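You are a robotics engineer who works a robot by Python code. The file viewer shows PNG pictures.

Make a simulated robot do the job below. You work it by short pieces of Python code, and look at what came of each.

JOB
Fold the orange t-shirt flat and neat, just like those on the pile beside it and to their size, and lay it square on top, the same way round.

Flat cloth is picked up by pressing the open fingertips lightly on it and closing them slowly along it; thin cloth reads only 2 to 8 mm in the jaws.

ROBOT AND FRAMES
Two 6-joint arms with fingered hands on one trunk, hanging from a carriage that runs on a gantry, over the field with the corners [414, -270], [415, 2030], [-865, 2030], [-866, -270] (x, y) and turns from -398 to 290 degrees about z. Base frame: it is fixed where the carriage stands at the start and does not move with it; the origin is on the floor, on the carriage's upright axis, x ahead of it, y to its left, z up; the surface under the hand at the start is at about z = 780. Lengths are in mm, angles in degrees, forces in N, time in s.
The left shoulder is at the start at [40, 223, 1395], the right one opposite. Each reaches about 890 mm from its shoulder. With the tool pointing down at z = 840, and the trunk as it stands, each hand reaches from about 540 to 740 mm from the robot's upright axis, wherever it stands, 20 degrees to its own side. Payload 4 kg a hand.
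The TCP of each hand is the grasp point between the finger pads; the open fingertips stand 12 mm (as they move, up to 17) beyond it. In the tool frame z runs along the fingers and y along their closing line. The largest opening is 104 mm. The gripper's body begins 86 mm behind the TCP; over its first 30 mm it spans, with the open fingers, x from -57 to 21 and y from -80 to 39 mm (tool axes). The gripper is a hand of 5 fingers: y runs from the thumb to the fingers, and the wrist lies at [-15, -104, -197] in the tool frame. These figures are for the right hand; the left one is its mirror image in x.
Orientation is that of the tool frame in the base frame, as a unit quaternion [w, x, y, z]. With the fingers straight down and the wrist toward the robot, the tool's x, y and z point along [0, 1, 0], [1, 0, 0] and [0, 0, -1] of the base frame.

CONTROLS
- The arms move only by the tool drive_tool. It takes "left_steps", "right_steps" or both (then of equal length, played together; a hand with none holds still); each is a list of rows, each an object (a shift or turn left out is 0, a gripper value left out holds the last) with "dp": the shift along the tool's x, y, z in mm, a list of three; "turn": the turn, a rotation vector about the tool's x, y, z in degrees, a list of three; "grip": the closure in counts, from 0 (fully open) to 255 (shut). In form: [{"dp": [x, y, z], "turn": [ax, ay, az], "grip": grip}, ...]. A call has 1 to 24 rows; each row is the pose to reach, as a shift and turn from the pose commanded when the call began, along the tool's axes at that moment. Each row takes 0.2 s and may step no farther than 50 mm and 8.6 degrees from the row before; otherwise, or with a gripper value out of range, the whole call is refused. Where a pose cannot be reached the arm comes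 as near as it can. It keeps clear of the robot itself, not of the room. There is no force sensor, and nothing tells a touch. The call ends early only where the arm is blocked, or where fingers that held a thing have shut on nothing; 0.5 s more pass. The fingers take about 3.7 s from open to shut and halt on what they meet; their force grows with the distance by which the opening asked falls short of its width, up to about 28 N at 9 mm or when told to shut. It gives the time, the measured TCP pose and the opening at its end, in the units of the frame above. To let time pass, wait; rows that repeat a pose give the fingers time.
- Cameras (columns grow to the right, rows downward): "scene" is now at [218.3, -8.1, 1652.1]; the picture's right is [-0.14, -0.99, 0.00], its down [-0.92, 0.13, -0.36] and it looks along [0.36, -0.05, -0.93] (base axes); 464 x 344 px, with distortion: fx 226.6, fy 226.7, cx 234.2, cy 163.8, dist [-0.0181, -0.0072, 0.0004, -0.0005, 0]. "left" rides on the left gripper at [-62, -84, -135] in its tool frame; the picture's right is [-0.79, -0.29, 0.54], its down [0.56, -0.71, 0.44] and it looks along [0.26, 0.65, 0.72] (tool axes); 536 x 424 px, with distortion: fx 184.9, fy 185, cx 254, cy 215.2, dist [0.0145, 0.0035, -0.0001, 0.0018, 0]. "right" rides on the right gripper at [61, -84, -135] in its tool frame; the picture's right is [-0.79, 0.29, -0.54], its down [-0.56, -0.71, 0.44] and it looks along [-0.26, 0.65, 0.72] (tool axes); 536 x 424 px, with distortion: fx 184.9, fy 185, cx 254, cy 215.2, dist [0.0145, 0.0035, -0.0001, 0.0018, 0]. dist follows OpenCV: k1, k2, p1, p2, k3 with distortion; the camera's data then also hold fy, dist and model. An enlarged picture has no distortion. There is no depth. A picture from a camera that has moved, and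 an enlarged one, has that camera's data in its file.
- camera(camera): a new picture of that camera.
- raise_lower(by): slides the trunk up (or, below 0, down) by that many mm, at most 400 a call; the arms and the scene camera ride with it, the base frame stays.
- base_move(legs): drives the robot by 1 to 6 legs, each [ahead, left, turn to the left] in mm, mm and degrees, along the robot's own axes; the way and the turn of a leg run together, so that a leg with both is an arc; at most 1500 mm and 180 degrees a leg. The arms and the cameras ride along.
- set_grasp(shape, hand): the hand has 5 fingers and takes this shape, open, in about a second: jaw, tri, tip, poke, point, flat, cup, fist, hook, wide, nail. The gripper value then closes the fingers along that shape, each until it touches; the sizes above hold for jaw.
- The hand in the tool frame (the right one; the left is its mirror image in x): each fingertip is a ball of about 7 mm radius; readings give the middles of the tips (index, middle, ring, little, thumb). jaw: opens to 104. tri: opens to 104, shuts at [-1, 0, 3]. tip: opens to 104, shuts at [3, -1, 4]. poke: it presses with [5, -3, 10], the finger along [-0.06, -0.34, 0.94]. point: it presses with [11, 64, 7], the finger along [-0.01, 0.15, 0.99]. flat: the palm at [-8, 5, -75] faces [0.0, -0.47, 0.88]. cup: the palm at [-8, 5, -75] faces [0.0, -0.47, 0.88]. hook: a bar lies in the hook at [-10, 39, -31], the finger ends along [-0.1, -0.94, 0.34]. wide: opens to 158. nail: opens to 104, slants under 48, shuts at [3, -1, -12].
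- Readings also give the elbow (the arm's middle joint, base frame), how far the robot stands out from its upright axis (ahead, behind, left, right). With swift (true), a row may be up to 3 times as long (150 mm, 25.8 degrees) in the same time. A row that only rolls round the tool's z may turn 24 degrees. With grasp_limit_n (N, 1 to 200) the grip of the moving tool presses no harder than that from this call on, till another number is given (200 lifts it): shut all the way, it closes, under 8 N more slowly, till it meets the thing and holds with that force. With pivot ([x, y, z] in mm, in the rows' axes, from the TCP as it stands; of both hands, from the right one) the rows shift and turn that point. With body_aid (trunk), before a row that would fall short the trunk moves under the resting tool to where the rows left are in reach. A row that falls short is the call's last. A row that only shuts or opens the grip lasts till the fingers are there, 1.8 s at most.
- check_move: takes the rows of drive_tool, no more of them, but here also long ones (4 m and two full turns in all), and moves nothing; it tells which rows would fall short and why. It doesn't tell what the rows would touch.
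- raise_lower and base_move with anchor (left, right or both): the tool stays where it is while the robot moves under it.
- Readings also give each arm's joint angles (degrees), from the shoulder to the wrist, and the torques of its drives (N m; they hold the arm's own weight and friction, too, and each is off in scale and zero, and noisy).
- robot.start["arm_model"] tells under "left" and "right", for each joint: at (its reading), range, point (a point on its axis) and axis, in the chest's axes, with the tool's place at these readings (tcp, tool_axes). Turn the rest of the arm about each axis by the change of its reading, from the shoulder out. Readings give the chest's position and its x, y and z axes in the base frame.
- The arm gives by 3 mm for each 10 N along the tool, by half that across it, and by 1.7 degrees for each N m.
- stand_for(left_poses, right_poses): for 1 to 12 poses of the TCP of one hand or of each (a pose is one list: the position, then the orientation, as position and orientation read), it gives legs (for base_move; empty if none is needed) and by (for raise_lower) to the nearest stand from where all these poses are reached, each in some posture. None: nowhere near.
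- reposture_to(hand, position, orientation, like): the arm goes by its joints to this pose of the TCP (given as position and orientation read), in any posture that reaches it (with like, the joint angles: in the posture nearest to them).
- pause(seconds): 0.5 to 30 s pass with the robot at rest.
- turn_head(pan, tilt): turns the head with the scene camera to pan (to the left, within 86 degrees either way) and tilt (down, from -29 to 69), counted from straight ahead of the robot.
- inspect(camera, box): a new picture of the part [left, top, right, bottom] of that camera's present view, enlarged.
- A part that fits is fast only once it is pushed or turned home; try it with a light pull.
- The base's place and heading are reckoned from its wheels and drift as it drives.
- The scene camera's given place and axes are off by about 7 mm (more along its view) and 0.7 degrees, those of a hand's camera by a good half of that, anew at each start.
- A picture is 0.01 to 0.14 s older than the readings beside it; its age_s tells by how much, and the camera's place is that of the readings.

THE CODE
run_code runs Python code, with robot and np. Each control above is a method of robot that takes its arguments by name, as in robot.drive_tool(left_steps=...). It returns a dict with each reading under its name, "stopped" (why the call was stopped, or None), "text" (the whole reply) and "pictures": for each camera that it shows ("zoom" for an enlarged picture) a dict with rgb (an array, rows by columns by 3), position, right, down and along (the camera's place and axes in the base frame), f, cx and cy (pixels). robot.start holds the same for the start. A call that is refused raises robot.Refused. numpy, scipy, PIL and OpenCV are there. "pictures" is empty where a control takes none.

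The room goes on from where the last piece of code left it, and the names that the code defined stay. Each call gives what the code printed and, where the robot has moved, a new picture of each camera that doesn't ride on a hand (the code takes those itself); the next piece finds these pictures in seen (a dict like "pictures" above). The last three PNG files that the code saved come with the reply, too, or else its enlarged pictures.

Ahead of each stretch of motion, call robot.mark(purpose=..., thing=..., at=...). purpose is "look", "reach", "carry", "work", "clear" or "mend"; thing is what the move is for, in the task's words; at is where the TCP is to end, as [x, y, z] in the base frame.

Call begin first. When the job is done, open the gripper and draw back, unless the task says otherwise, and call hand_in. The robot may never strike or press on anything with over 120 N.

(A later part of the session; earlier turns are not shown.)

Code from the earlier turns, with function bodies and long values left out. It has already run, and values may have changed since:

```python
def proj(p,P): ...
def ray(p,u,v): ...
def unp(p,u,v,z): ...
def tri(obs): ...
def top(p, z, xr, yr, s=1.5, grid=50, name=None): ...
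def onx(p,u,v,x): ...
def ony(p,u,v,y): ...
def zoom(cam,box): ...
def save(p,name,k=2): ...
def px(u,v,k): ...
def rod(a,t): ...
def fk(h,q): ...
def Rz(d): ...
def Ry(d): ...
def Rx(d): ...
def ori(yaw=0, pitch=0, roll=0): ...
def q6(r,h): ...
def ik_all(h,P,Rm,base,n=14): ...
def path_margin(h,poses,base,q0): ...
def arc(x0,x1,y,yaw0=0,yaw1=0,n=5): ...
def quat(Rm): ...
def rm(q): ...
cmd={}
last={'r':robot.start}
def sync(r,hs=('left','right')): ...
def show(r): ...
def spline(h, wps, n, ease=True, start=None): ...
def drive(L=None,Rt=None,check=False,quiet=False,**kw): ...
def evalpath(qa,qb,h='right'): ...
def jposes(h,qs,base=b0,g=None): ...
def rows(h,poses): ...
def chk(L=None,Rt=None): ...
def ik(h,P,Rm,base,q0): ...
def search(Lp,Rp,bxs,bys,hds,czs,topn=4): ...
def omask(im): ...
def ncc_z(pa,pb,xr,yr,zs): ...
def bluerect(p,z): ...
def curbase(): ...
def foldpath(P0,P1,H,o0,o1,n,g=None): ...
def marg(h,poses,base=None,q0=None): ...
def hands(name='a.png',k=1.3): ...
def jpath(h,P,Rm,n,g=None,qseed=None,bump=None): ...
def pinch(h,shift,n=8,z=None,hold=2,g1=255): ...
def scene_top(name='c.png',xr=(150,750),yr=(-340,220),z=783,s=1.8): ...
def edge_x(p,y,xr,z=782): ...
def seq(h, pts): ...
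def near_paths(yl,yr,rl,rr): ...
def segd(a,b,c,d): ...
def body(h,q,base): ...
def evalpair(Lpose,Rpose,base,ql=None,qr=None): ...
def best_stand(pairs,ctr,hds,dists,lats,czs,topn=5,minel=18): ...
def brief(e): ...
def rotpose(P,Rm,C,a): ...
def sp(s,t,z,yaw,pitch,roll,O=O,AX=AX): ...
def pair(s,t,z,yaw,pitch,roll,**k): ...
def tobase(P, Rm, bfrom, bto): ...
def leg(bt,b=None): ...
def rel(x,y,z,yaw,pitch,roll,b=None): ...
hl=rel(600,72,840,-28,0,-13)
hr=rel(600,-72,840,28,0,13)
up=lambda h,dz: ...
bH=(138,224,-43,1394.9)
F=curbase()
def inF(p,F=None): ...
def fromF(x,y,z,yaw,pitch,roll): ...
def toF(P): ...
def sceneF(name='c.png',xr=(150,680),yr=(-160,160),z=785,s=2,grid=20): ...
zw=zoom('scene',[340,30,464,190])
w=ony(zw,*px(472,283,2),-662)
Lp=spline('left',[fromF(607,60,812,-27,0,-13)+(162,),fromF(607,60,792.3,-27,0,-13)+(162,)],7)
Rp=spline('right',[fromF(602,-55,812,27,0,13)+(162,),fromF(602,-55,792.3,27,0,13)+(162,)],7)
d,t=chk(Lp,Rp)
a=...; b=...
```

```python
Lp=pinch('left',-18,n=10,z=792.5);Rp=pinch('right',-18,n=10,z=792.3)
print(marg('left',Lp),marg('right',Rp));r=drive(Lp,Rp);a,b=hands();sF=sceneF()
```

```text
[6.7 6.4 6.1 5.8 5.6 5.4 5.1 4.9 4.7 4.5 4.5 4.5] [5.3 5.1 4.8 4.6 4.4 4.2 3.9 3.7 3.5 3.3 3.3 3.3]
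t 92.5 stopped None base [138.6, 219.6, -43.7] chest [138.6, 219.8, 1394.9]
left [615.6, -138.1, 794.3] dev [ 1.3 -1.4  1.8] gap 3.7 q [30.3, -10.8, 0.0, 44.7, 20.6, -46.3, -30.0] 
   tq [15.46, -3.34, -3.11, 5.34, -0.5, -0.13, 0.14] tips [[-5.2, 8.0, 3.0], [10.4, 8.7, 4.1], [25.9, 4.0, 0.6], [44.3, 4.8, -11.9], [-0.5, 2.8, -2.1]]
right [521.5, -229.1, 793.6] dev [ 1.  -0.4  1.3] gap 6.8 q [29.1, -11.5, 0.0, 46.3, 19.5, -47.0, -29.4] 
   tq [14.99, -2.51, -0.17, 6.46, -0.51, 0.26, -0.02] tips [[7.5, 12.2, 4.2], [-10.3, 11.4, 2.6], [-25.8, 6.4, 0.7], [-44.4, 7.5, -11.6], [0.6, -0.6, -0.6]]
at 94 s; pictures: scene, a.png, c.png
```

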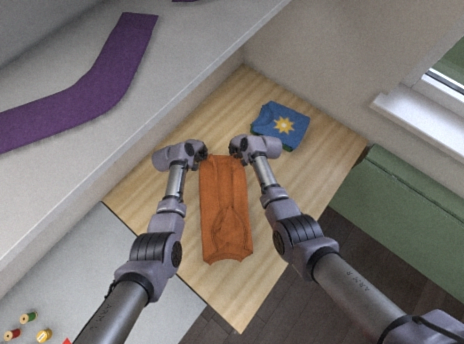

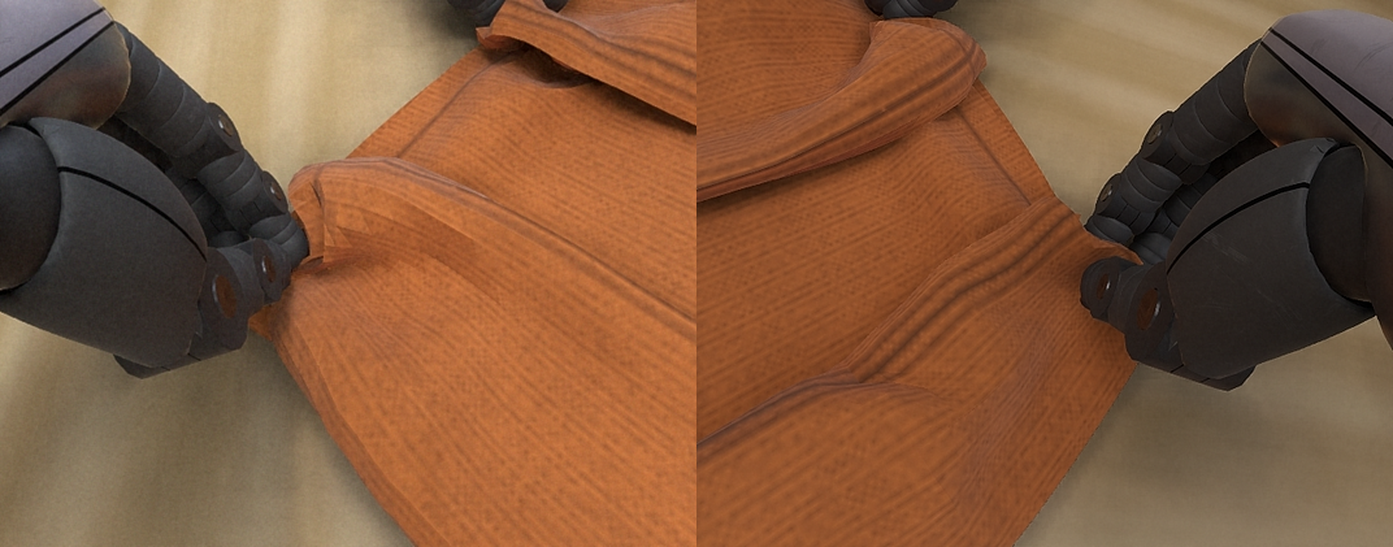

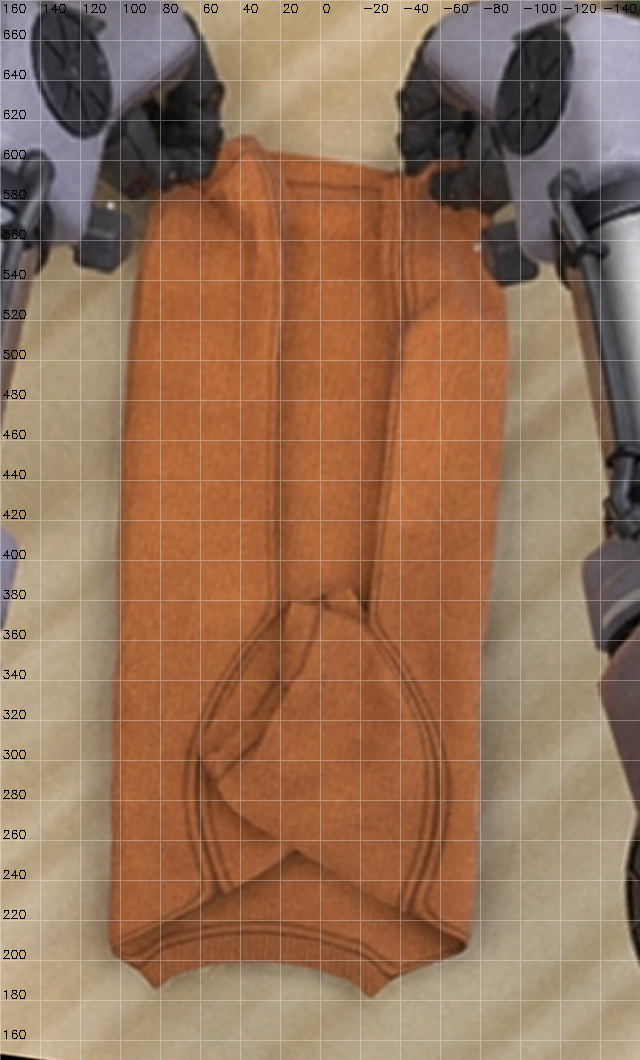

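```python
print(toF(cmd['left'][0]),toF(cmd['right'][0]))
for x,z in ((560,835),(520,885),(470,935),(415,960),(350,925),(290,870),(243,812)):
    out=[]
    for yaw,pit,roll in ((27,5,20),(27,8,28),(27,15,35),(35,15,30),(35,25,35),(20,25,42)):
        e=evalpair(fromF(x,69,z,-yaw,pit,-roll),fromF(x,-63,z,yaw,pit,roll),curbase());out.append((round(float(e['ml'])),round(float(e['mr']))))
    print(x,z,out,e['ql'].round())
print('after base back')
for x,z in ((520,935),(600,935),(660,935),(560,870),(600,870),(520,812),(560,812)):
    out=[]
    for yaw,pit,roll in ((27,5,20),(20,10,25),(27,15,20),(10,15,28),(15,20,25)):
        e=evalpair(fromF(x,66,z,-yaw,pit,-roll),fromF(x,-66,z,yaw,pit,roll),curbase());out.append((round(float(e['ml'])),round(float(e['mr']))))
    print(x,z,out,e['ql'].round())
```

```text
[591.   68.2 792.5] [586.  -63.2 792.3]
560 835 [(2, 1), (6, 5), (9, 8), (9, 8), (11, 11), (9, 8)] [ 11.  -2.  69.  67. -39. -34.]
520 885 [(-1, -2), (4, 3), (7, 6), (7, 6), (10, 9), (7, 6)] [  1.  -5.  90.  54. -44. -20.]
470 935 [(-5, -6), (0, -1), (5, 4), (5, 4), (9, 8), (4, 3)] [ -8.  -7. 108.  46. -51. -12.]
415 960 [(-10, -11), (-3, -4), (3, 1), (3, 2), (8, 6), (2, 0)] [-17. -10. 120.  44. -55. -12.]
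350 925 [(-5, -15), (-4, -5), (3, 1), (3, 2), (8, 7), (3, 2)] [-28.  -8. 122.  52. -49. -21.]
290 870 [(-10, -12), (-2, -4), (5, 3), (5, 3), (10, 9), (7, 6)] [-35.  -5. 116.  66. -42. -35.]
243 812 [(-6, -8), (1, 0), (7, 6), (7, 6), (12, 11), (11, 10)] [-37.  -1. 105.  84. -37. -54.]
after base back
520 935 [(-3, -3), (-3, -3), (-2, -2), (-6, -6), (-6, -6)] [ -1. -17. 103.  20. -53. -14.]
600 935 [(2, 2), (1, 1), (1, 1), (-2, -2), (-2, -2)] [ 13. -14.  87.  22. -49. -11.]
660 935 [(9, 10), (7, 7), (7, 7), (1, 1), (1, 1)] [ 24. -11.  72.  24. -44. -11.]
560 870 [(1, 1), (1, 1), (2, 2), (-2, -2), (-1, -1)] [  7. -13.  84.  28. -41. -19.]
600 870 [(4, 4), (2, 2), (3, 3), (0, 0), (0, 0)] [ 14. -11.  75.  29. -39. -18.]
520 812 [(1, 1), (2, 2), (2, 2), (0, 0), (0, 0)] [  2. -11.  80.  36. -34. -27.]
560 812 [(2, 2), (3, 3), (3, 3), (1, 1), (1, 2)] [  9. -10.  71.  37. -32. -28.]
at 94 s; pictures: none, as the robot has not moved
```

```python
def both(wps,n,half=65.7,dx=(2.5,-2.5),g=None):
    Lw=[fromF(x+dx[0],y+half,z,-yaw,pit,-roll)+(g,) for x,y,z,yaw,pit,roll in wps]
    Rw=[fromF(x+dx[1],y-half,z,yaw,pit,roll)+(g,) for x,y,z,yaw,pit,roll in wps]
    return spline('left',Lw,n),spline('right',Rw,n)
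def go(Lp,Rp,**k):
    print(marg('left',Lp).min(),marg('right',Rp).min());d,t=chk(Lp,Rp)
    if d: print(d);return None
    return drive(Lp,Rp,**k)
robot.mark(purpose='work',thing='orange t-shirt, fold the hem up to the collar',at=[float(v) for v in fromF(245,15,812,0,0,0)[0]])
Lp,Rp=both([(558,3.5,836,27,6,22),(500,6,903,27,12,32),(420,9,955,27,16,36)],14)
r=go(Lp,Rp)
if r:
    a=zoom('left',[200,130,536,424]);b=zoom('right',[0,130,336,424]);save(np.hstack([a['rgb'],b['rgb']]),'a.png',1.4);sF=sceneF()
```

```text
2.5 0.8
t 97.9 stopped None base [138.6, 219.6, -43.7] chest [138.3, 220.2, 1394.9]
left [496.1, -15.7, 954.3] dev [-0.3  0.5 -0.7] gap 0.0 q [-8.9, -6.3, 0.0, 117.2, 42.0, -70.2, -12.2] 
   tq [8.46, -2.38, -3.05, 7.66, 0.3, 0.45, 0.21] tips [[-5.6, 6.1, 3.6], [10.6, 6.1, 4.8], [25.7, 0.3, 0.1], [43.0, 0.7, -12.5], [0.9, 0.4, 1.8]]
right [402.1, -107.7, 954.6] dev [-0.4  0.5 -0.4] gap 2.0 q [-9.6, -10.7, 0.0, 117.6, 38.9, -71.3, -14.4] 
   tq [6.77, -2.24, -0.24, 8.52, 0.34, 0.56, 0.04] tips [[5.9, 11.8, 4.4], [-9.6, 11.1, 5.2], [-25.7, 2.0, -0.4], [-43.5, 3.8, -11.9], [1.0, -1.4, 0.9]]
at 99 s; pictures: scene, a.png, c.png
```

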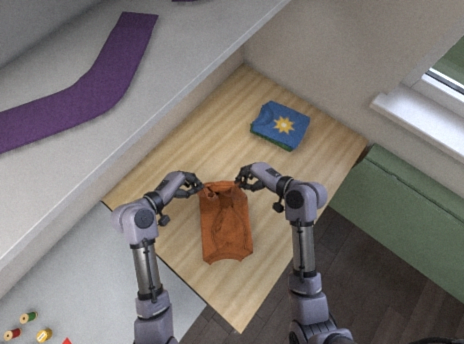

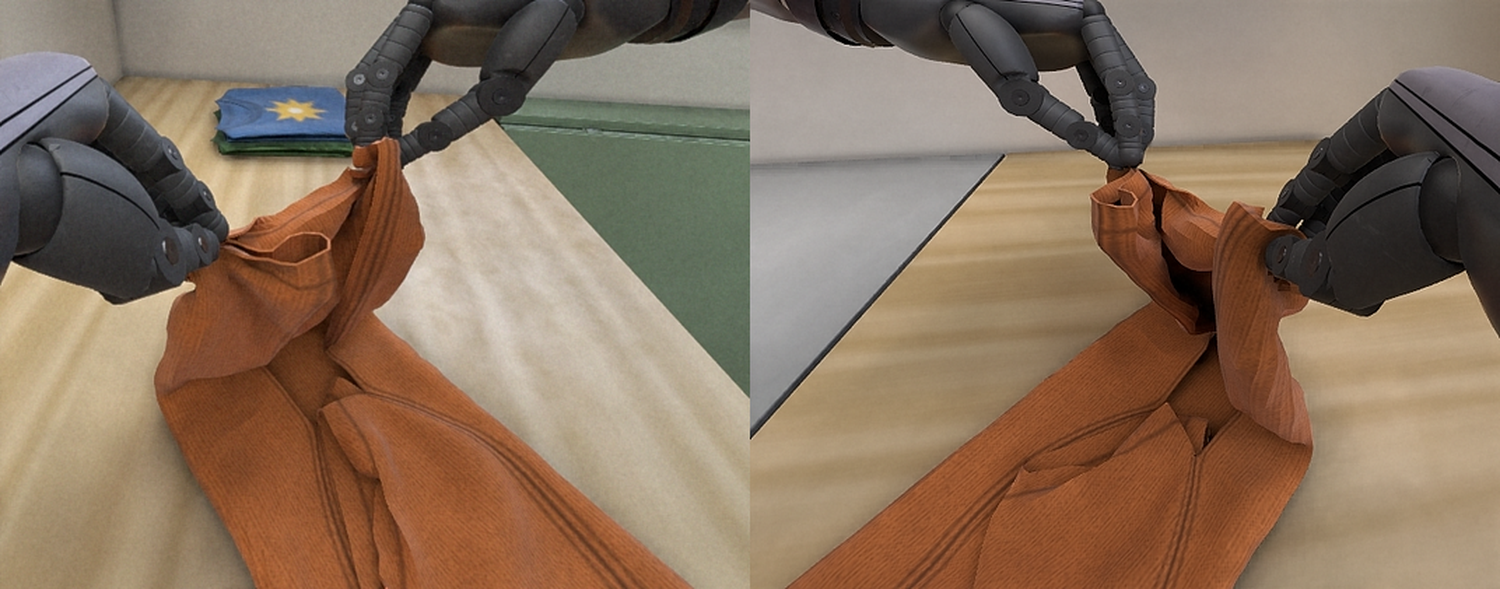

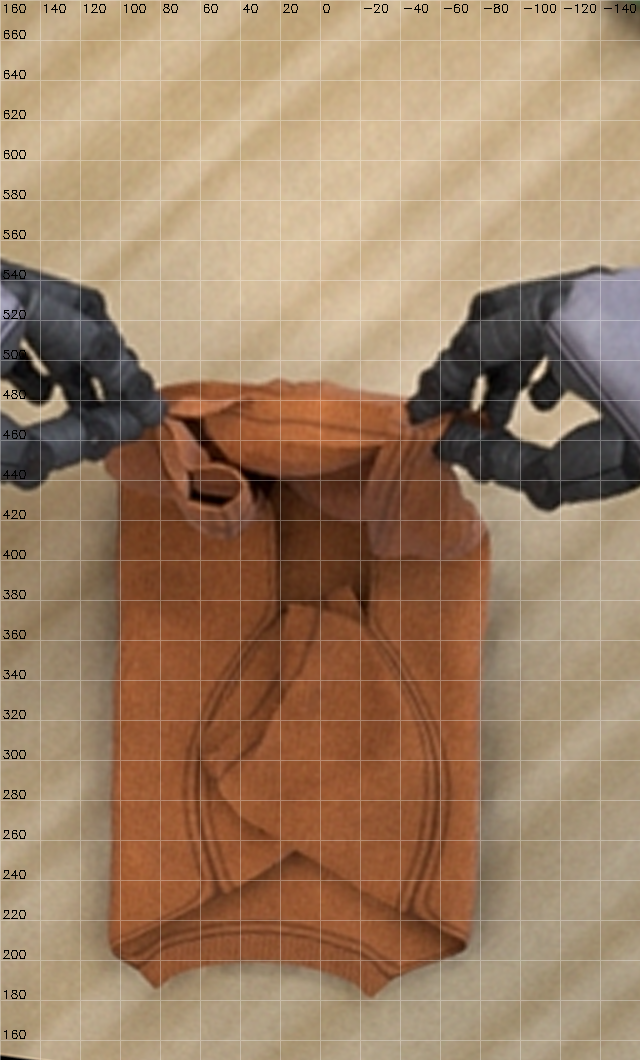

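```python
Lp,Rp=both([(350,12,918,23,19,40),(292,14,866,21,20,38),(252,15,816,19,20,35)],14)
print(marg('left',Lp),marg('right',Rp))
r=go(Lp,Rp)
if r:
    a=zoom('left',[200,130,536,424]);b=zoom('right',[0,130,336,424]);save(np.hstack([a['rgb'],b['rgb']]),'a.png',1.4);sF=sceneF(xr=(140,480),s=2.8,z=795)
```

```text
[5.2 5.3 5.5 5.8 6.2 6.6 6.5 6.7 6.9 7.  7.1 7.2 7.3 7.4] [0.7 0.6 0.4 0.4 0.5 0.6 0.3 0.4 0.7 0.8 0.9 1.2 1.4 1.5]
5.2 0.3
{'right hand would fall short': "row 4, 5, 6, 7, 8, 9, 10, 11, 12, 13, 14 (row 4: the arm would meet the robot's body; short by 10.0 mm and 1.0 degrees; another posture of the arm reaches the last pose; with body_aid the robot looks for a place from which the rows are in reach)"}
at 103 s; pictures: scene
```

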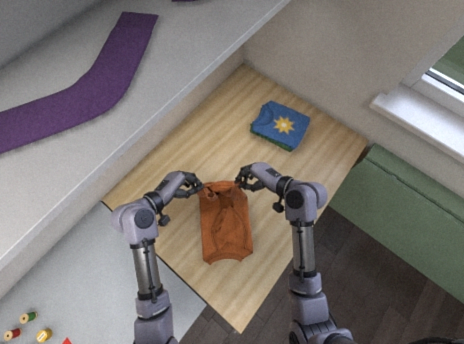

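```python
r=robot.camera(camera='scene');print(toF(cmd['left'][0]),toF(cmd['right'][0]),last['r']['left_finger_gap'],last['r']['right_finger_gap'])
W=[(350,12,918),(292,14,866),(252,15,816)]
Lp=spline('left',[fromF(x+2.5,y+65.5,z,-yw,p_,-ro)+(None,) for (x,y,z),(yw,p_,ro) in zip(W,[(21,18,37),(16,19,35),(13,19,32)])],14)
Rp=spline('right',[fromF(x-2.5,y-65.5,z,yw,p_,ro)+(None,) for (x,y,z),(yw,p_,ro) in zip(W,[(29,20,39),(27,20,37),(24,20,34)])],14)
print(marg('left',Lp),marg('right',Rp))
r=go(Lp,Rp)
if r:
    a=zoom('left',[200,130,536,424]);b=zoom('right',[0,130,336,424]);save(np.hstack([a['rgb'],b['rgb']]),'a.png',1.4);sF=sceneF(xr=(140,480),s=2.8,z=795)
```

```text
[422.5  74.7 955. ] [417.5 -56.7 955. ] 0.0 2.0
[4.9 4.6 4.3 3.9 3.5 3.1 2.5 2.2 2.1 2.  2.  2.2 2.3 2.4] [1.  1.2 1.5 2.1 2.9 3.2 3.  2.9 3.  2.9 2.8 2.8 2.9 2.9]
2.0 1.0
t 110.2 stopped None base [138.7, 219.6, -43.7] chest [138.3, 220.1, 1394.9]
left [378.8, 103.6, 815.5] dev [ 0.5  0.2 -0.5] gap 0.0 q [-38.9, -8.8, 0.0, 111.8, 58.1, -34.9, -42.7] 
   tq [-1.8, -2.31, -3.03, 6.89, 0.13, -0.05, 0.13] tips [[-5.6, 6.1, 3.6], [10.6, 6.1, 4.8], [25.7, 0.3, 0.1], [43.0, 0.7, -12.5], [0.9, 0.4, 1.8]]
right [285.2, 12.0, 815.6] dev [ 0.5  0.3 -0.4] gap 2.0 q [-35.7, -8.8, 0.0, 110.0, 60.1, -44.9, -47.1] 
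   tq [-2.35, -2.11, -0.27, 7.75, 0.25, 0.04, 0.03] tips [[5.9, 11.8, 4.4], [-9.6, 11.1, 5.2], [-25.7, 2.0, -0.4], [-43.5, 3.8, -11.9], [1.0, -1.4, 0.9]]
at 110 s; pictures: scene, a.png, c.png
```

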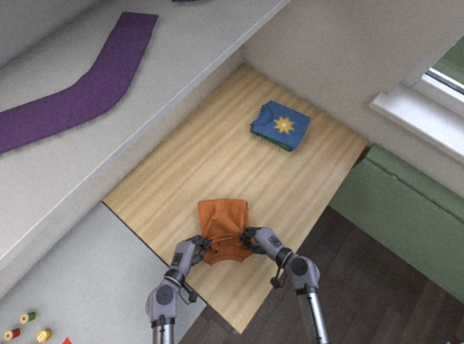

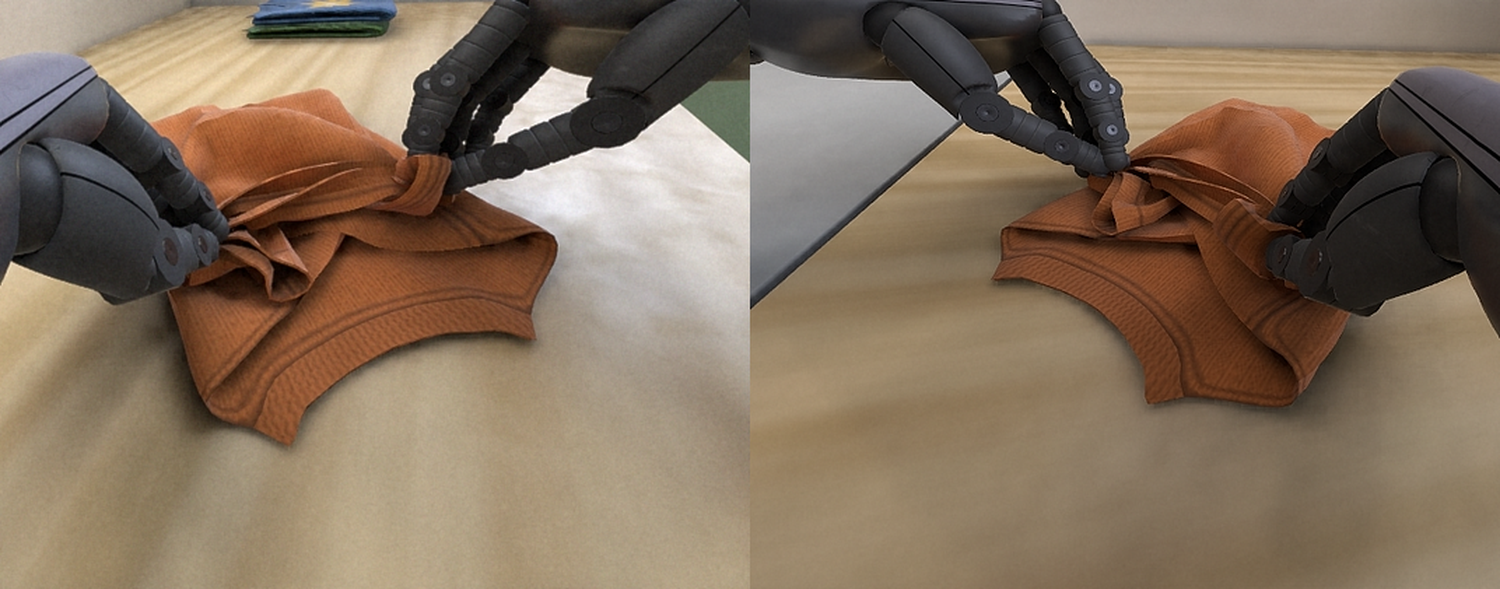

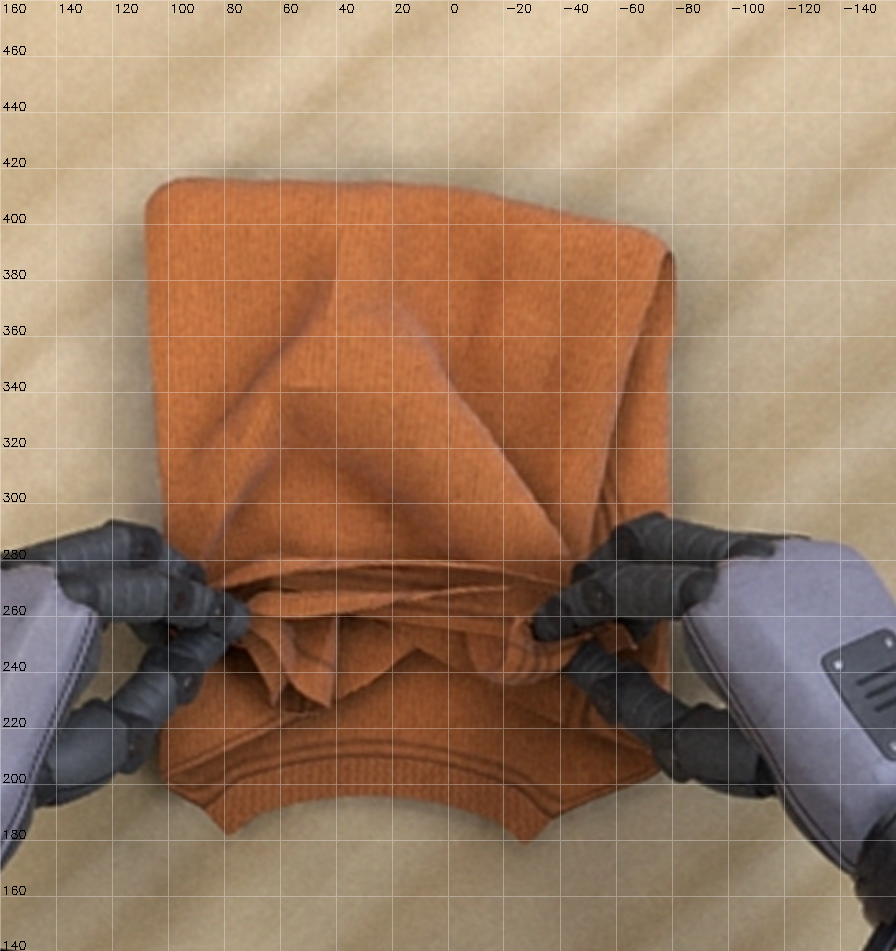

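```python
a=zoom('left',[240,160,460,330]);b=zoom('right',[90,160,310,330]);save(a,'a.png',2.4);save(b,'b.png',2.4)
c=zoom('scene',[185,190,265,270]);save(c,'c.png',2.6)
```

```text
at 110 s; pictures: a.png, b.png, c.png
```

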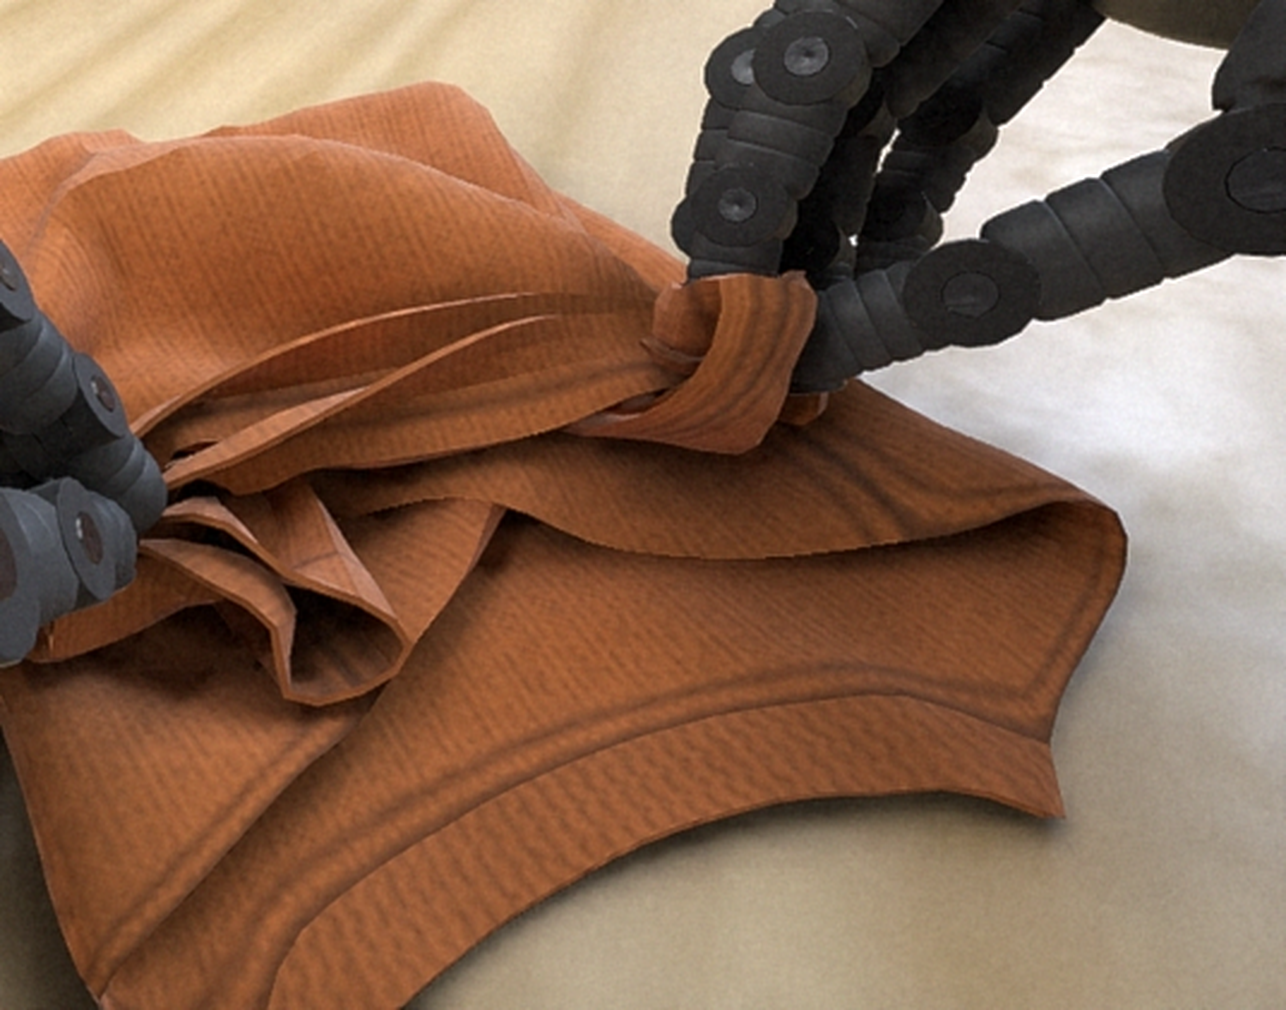

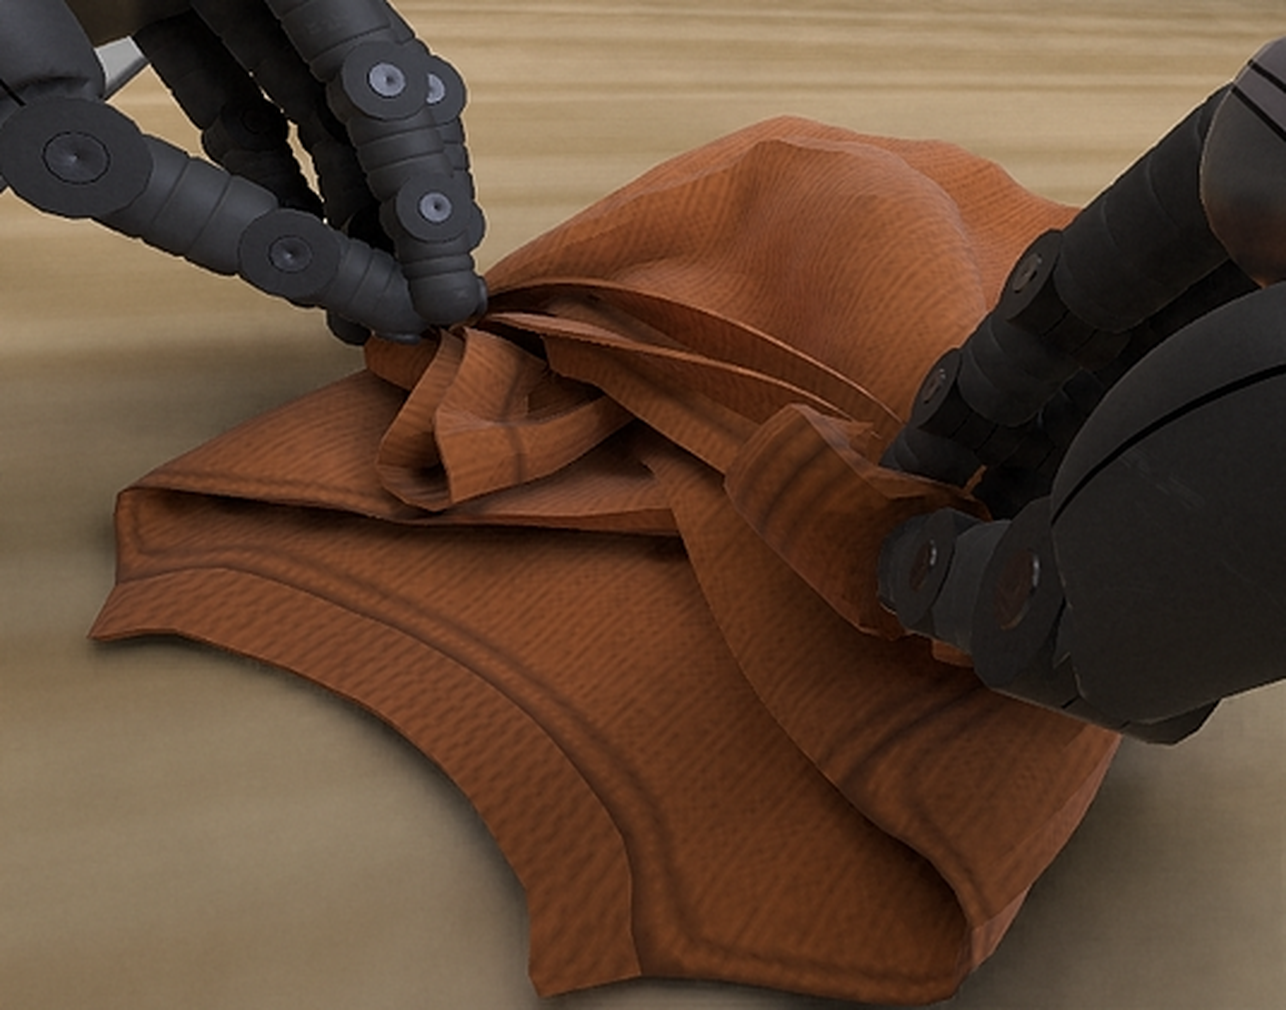

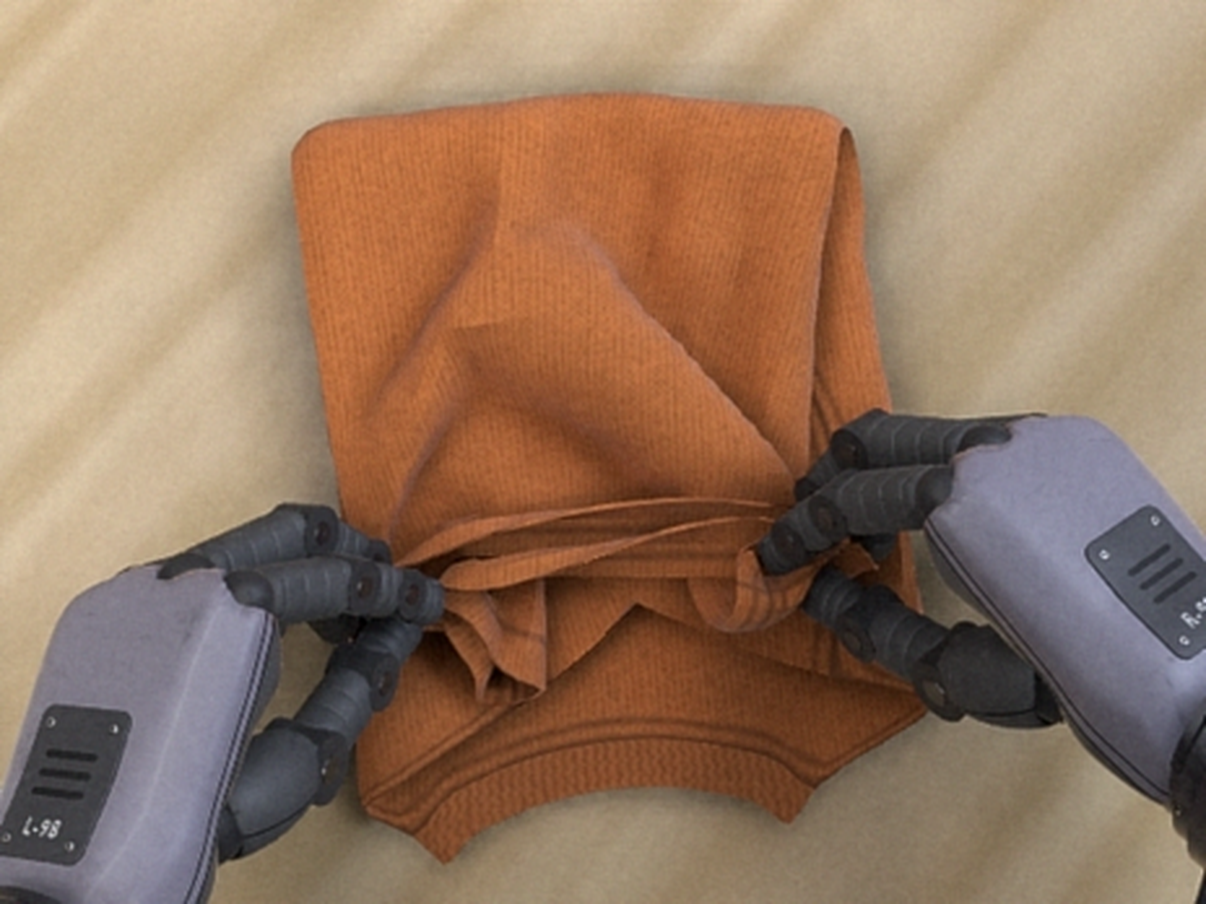

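```python
Lp=spline('left',[fromF(226,85,810,-13,19,-30)+(None,)],7)
Rp=spline('right',[fromF(251,-55,809,23,20,32)+(None,)],7)
r=go(Lp,Rp)
if r:
    a=zoom('left',[220,150,500,360]);b=zoom('right',[40,150,320,360]);save(np.hstack([a['rgb'],b['rgb']]),'a.png',1.4);sF=sceneF(xr=(140,480),s=2.8,z=795)
```

```text
2.5 2.7
t 112.0 stopped None base [138.6, 219.6, -43.7] chest [138.3, 220.1, 1394.9]
left [360.9, 126.2, 809.3] dev [ 0.2 -0.1 -0.7] gap 0.0 q [-42.7, -8.1, 0.0, 112.4, 62.0, -32.9, -48.2] 
   tq [-3.05, -1.69, -3.09, 6.01, 0.1, 0.0, 0.14] tips [[-5.6, 6.1, 3.6], [10.6, 6.1, 4.8], [25.7, 0.3, 0.1], [43.0, 0.7, -12.5], [0.9, 0.4, 1.8]]
right [283.3, 7.7, 808.9] dev [ 0.6  0.3 -0.1] gap 2.0 q [-35.7, -8.8, 0.0, 109.1, 60.0, -42.9, -48.6] 
   tq [-1.79, -1.46, -0.27, 7.58, 0.31, 0.21, -0.03] tips [[5.9, 11.8, 4.4], [-9.6, 11.1, 5.2], [-25.7, 2.0, -0.4], [-43.5, 3.8, -11.9], [1.0, -1.4, 0.9]]
at 114 s; pictures: scene, a.png, c.png
```

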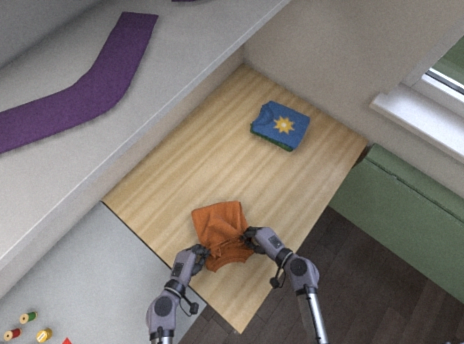

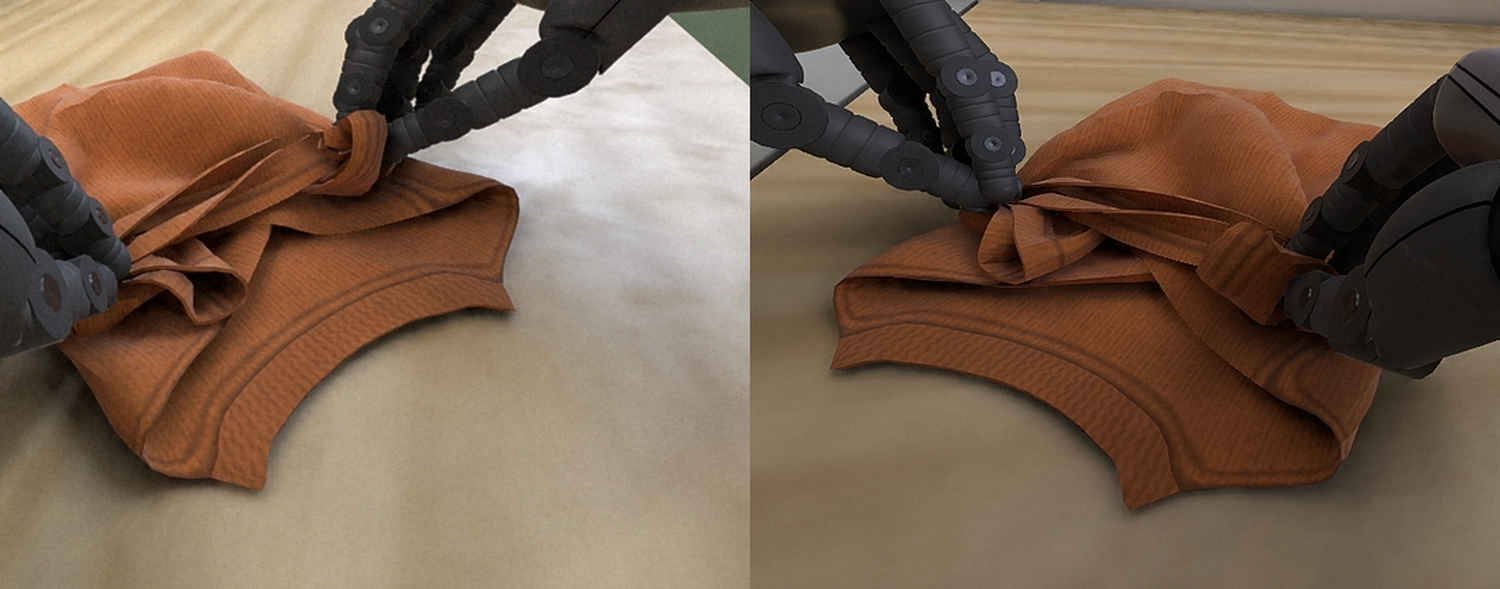

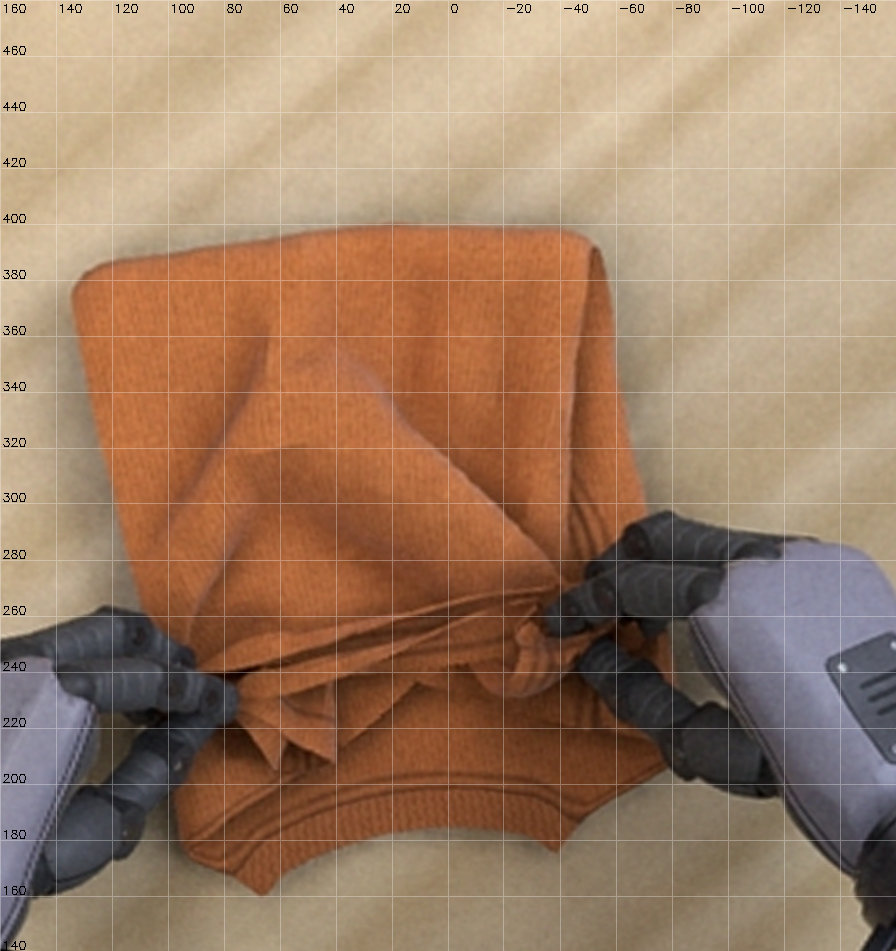

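```python
def mkframe(F0,x,y,a):
    xy=np.array(F0[:2])+Rz(F0[2])[:2,:2]@[x,y];return (float(xy[0]),float(xy[1]),F0[2]+a,F0[3])
G=mkframe(F,190,8.5,9)
def fromG(s,t,z,yaw,pitch,roll): return rel(s,t,z,yaw,pitch,roll,G)
def toG(P): return Rz(-G[2])@(np.array(P)-[G[0],G[1],0])
print(toG(cmd['left'][0]),toG(cmd['right'][0]))
def arcw(h,angs,Rr,oris,t):
    return [fromG(195-Rr_*np.cos(np.radians(a_)),t,796+Rr_*np.sin(np.radians(a_)),*o_)+(None,) for a_,Rr_,o_ in zip(angs,Rr,oris)]
upL=arcw('left',(25,55,88),(150,160,176),[(-22,18,-31),(-24,16,-32),(-25,14,-33)],69)
upR=arcw('right',(25,55,88),(140,138,143),[(20,21,37),(26,21,42),(29,21,44)],-69)
Lp=spline('left',upL,14);Rp=spline('right',upR,14)
print(marg('left',Lp),marg('right',Rp),[round(np.linalg.norm(x[0]-y[0])) for x,y in zip(Lp,Rp)]);print(chk(Lp,Rp)[0])
```

```text
[ 47.5  69.9 810. ] [ 50.3 -72.3 809. ]
[ 2.5  1.7  0.8 -0.3 -1.3 -2.  -2.3 -2.1 -1.8 -1.   0.   1.   1.9  2.6] [2.9 3.1 3.4 3.8 4.2 4.3 4.5 4.9 5.  4.8 4.6 4.5 4.5 4.5] [142, 141, 140, 139, 139, 139, 140, 140, 141, 141, 141, 142, 142, 142]
{'left hand would fall short': "row 2, 3, 4, 5, 6, 7, 8, 9, 10, 11, 12, 13, 14 (row 2: the arm would meet the robot's body; short by 9.0 mm and 0.0 degrees; another posture of the arm reaches the last pose; with body_aid the robot looks for a place from which the rows are in reach)"}
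at 114 s; pictures: scene
```

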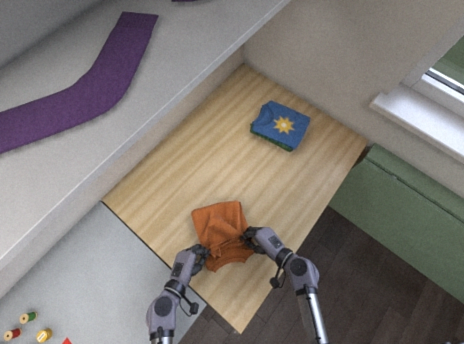

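```python
upL=arcw('left',(25,55,88),(150,160,176),[(-31,20,-35),(-33,19,-37),(-30,16,-36)],69)
upR=arcw('right',(25,55,88),(140,138,143),[(19,21,36),(24,21,41),(27,21,43)],-69)
Lp=spline('left',upL,14);Rp=spline('right',upR,14)
print(marg('left',Lp),marg('right',Rp))
robot.mark(purpose='mend',thing='orange t-shirt, lay the hem half again',at=[float(v) for v in fromG(40,0,810,0,0,0)[0]])
r=go(Lp,Rp)
def sceneG(name='c.png',xr=(-50,280),yr=(-150,150),z=795,s=2.8,grid=20):
    p=inF(robot.camera(camera='scene')['pictures']['scene'],G)
    uv,_=proj(p,[[x,y,z] for x in xr for y in yr]);lo=np.clip(uv.min(0),0,[464,344]);hi=np.clip(uv.max(0),0,[464,344])
    zz=inF(zoom('scene',[int(lo[0]),int(lo[1]),int(hi[0]),int(hi[1])]),G);top(zz,z,xr,yr,s,grid=grid,name=name);return zz
if r:
    a=zoom('left',[220,160,480,424]);b=zoom('right',[60,160,320,424]);save(a,'a.png',2);save(b,'b.png',2);sG=sceneG()
```

```text
[3.6 4.4 5.5 6.9 8.2 8.1 8.4 9.  8.8 8.5 8.5 8.6 8.8 9. ] [2.7 2.8 2.9 3.  3.1 3.1 3.2 3.6 3.6 3.4 3.2 3.2 3.2 3.2]
3.6 2.7
t 116.9 stopped None base [138.6, 219.6, -43.7] chest [138.1, 220.2, 1394.9]
left [477.0, 46.2, 971.5] dev [ 0.2  0.5 -0.4] gap 0.0 q [-21.3, -2.1, 0.0, 129.9, 42.2, -65.0, -6.8] 
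   tq [3.79, -1.57, -2.99, 7.89, -0.05, 0.7, 0.15] tips [[-5.6, 6.1, 3.6], [10.6, 6.1, 4.8], [25.7, 0.3, 0.1], [43.0, 0.7, -12.5], [0.9, 0.4, 1.8]]
right [399.2, -68.2, 938.9] dev [-0.6  0.6 -0. ] gap 1.8 q [-11.9, -8.6, 0.0, 114.0, 51.6, -70.3, -19.7] 
   tq [5.19, -2.03, -0.25, 8.65, 0.42, 0.58, -0.05] tips [[5.9, 11.8, 4.4], [-9.6, 11.1, 5.2], [-25.7, 2.0, -0.4], [-43.5, 3.8, -11.9], [1.0, -1.4, 0.9]]
at 119 s; pictures: scene, a.png, b.png, c.png
```

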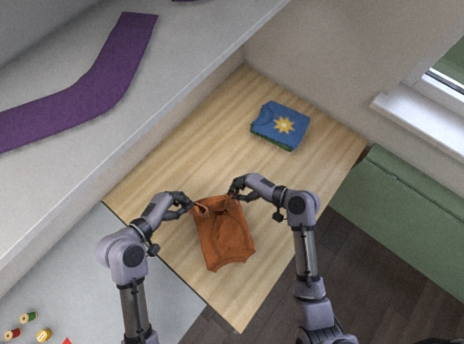

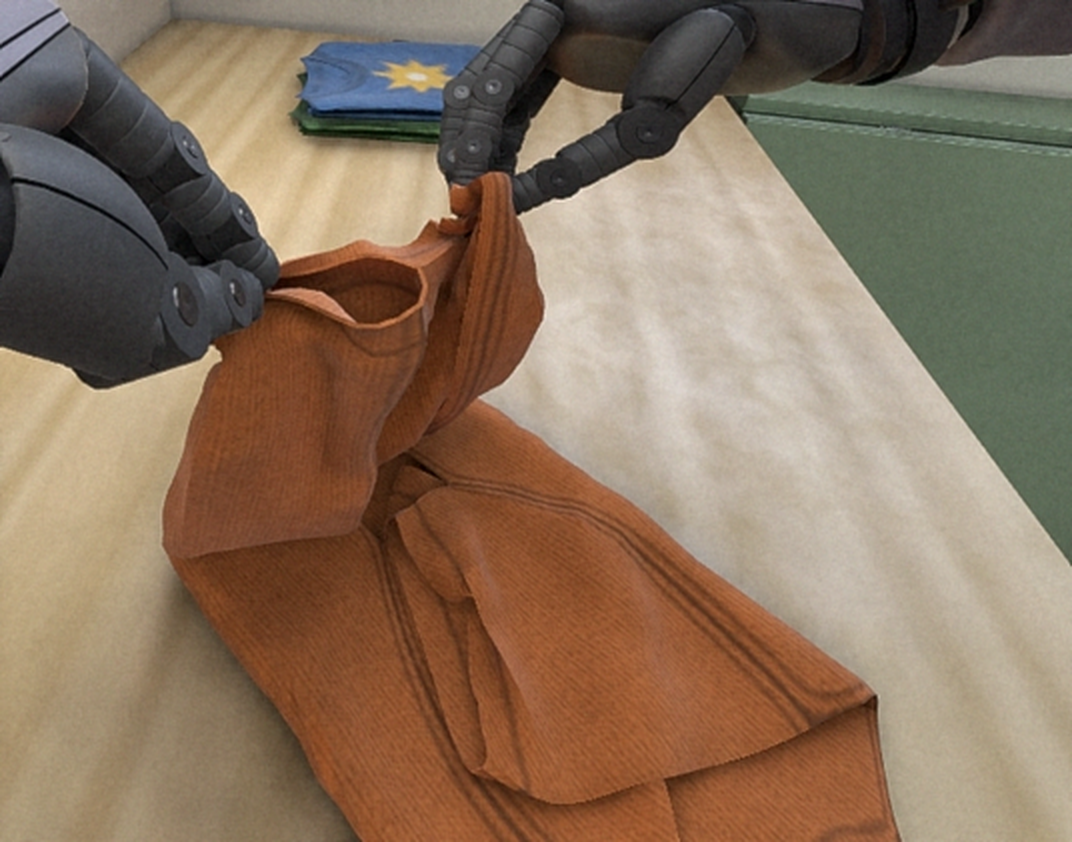

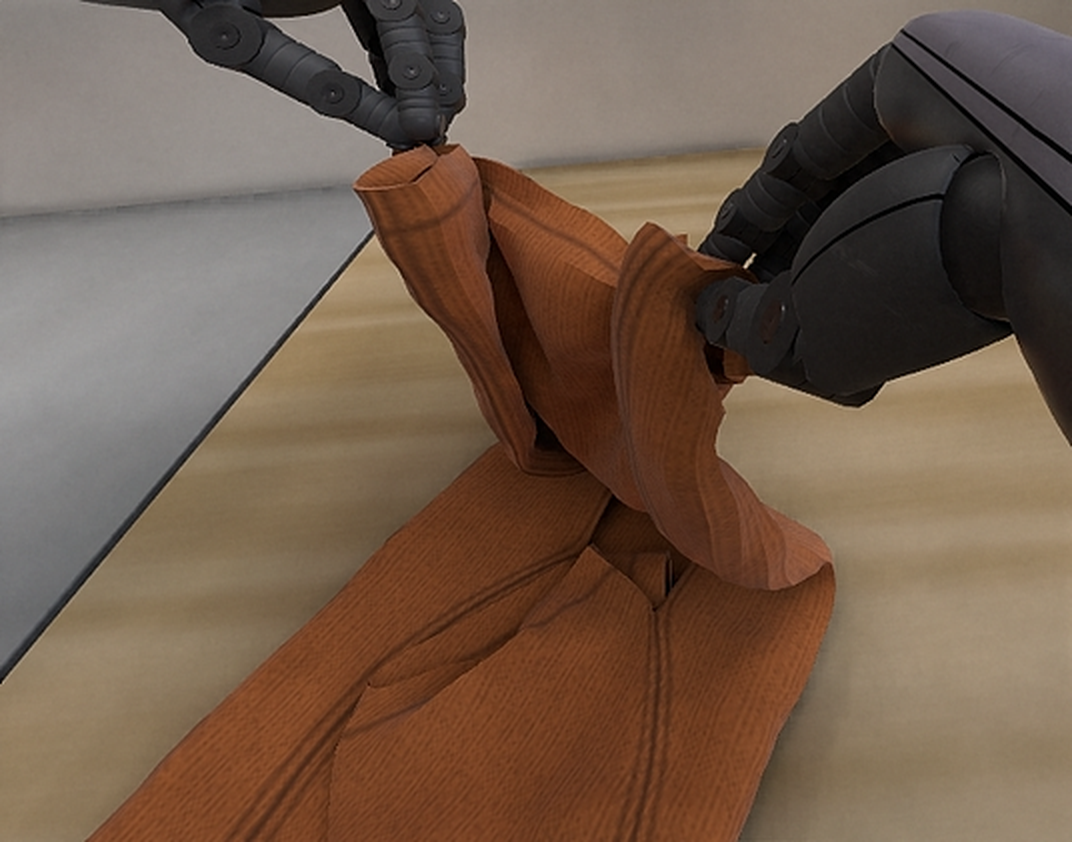

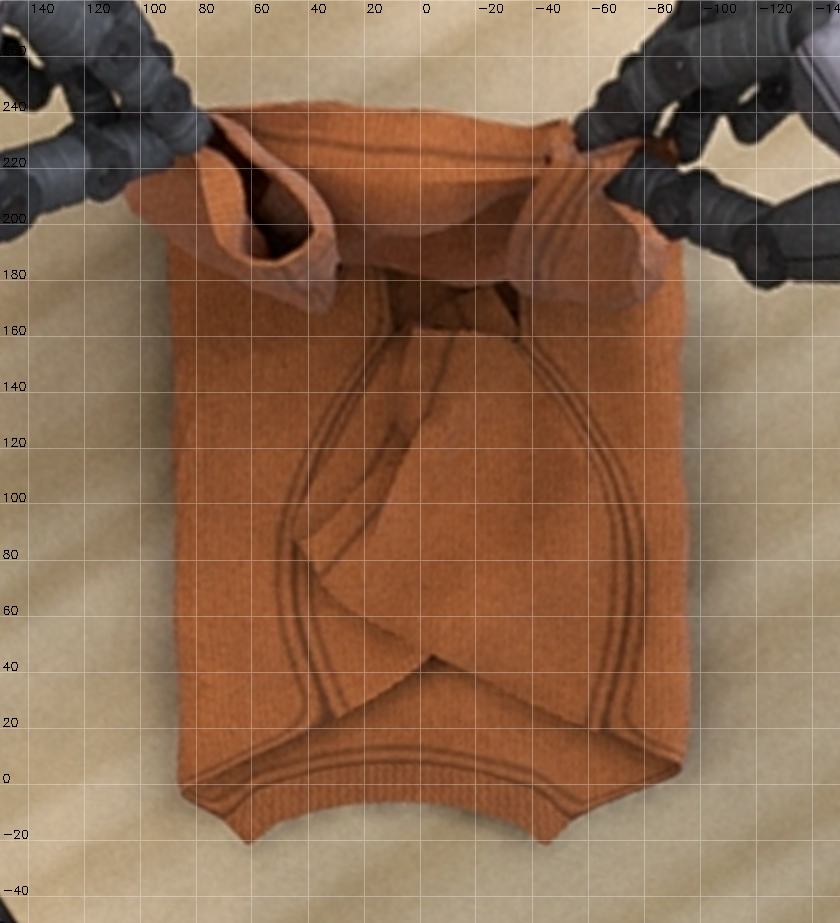

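```python
Lp=spline('left',[fromG(198,67,998,-24,16,-35)+(None,)],6);Rp=spline('right',[fromG(198,-71,980,27,21,44)+(None,)],6)
r=go(Lp,Rp)
if r:
    a=zoom('left',[220,160,480,424]);b=zoom('right',[60,160,320,424]);save(a,'a.png',2);save(b,'b.png',2);sG=sceneG()
```

```text
2.0 2.3
t 124.2 stopped None base [138.6, 219.6, -43.7] chest [138.1, 220.1, 1394.9]
left [483.0, 39.2, 997.8] dev [-0.2  0.3 -0.2] gap 0.0 q [-20.9, -9.3, 0.0, 134.3, 32.4, -68.2, -3.6] 
   tq [4.0, -2.99, -2.77, 7.37, 0.02, 0.66, 0.14] tips [[-5.6, 6.1, 3.6], [10.6, 6.1, 4.8], [25.7, 0.3, 0.1], [43.0, 0.7, -12.5], [0.9, 0.4, 1.8]]
right [405.0, -74.8, 979.9] dev [-0.3  0.2 -0.1] gap 1.8 q [-10.1, -9.3, 0.0, 119.2, 49.7, -74.9, -13.2] 
   tq [6.03, -2.37, -0.14, 8.13, 0.54, 0.57, -0.01] tips [[5.9, 11.8, 4.4], [-9.6, 11.1, 5.2], [-25.7, 2.0, -0.4], [-43.5, 3.8, -11.9], [1.0, -2.6, 1.1]]
at 126 s; pictures: scene, a.png, b.png, c.png
```

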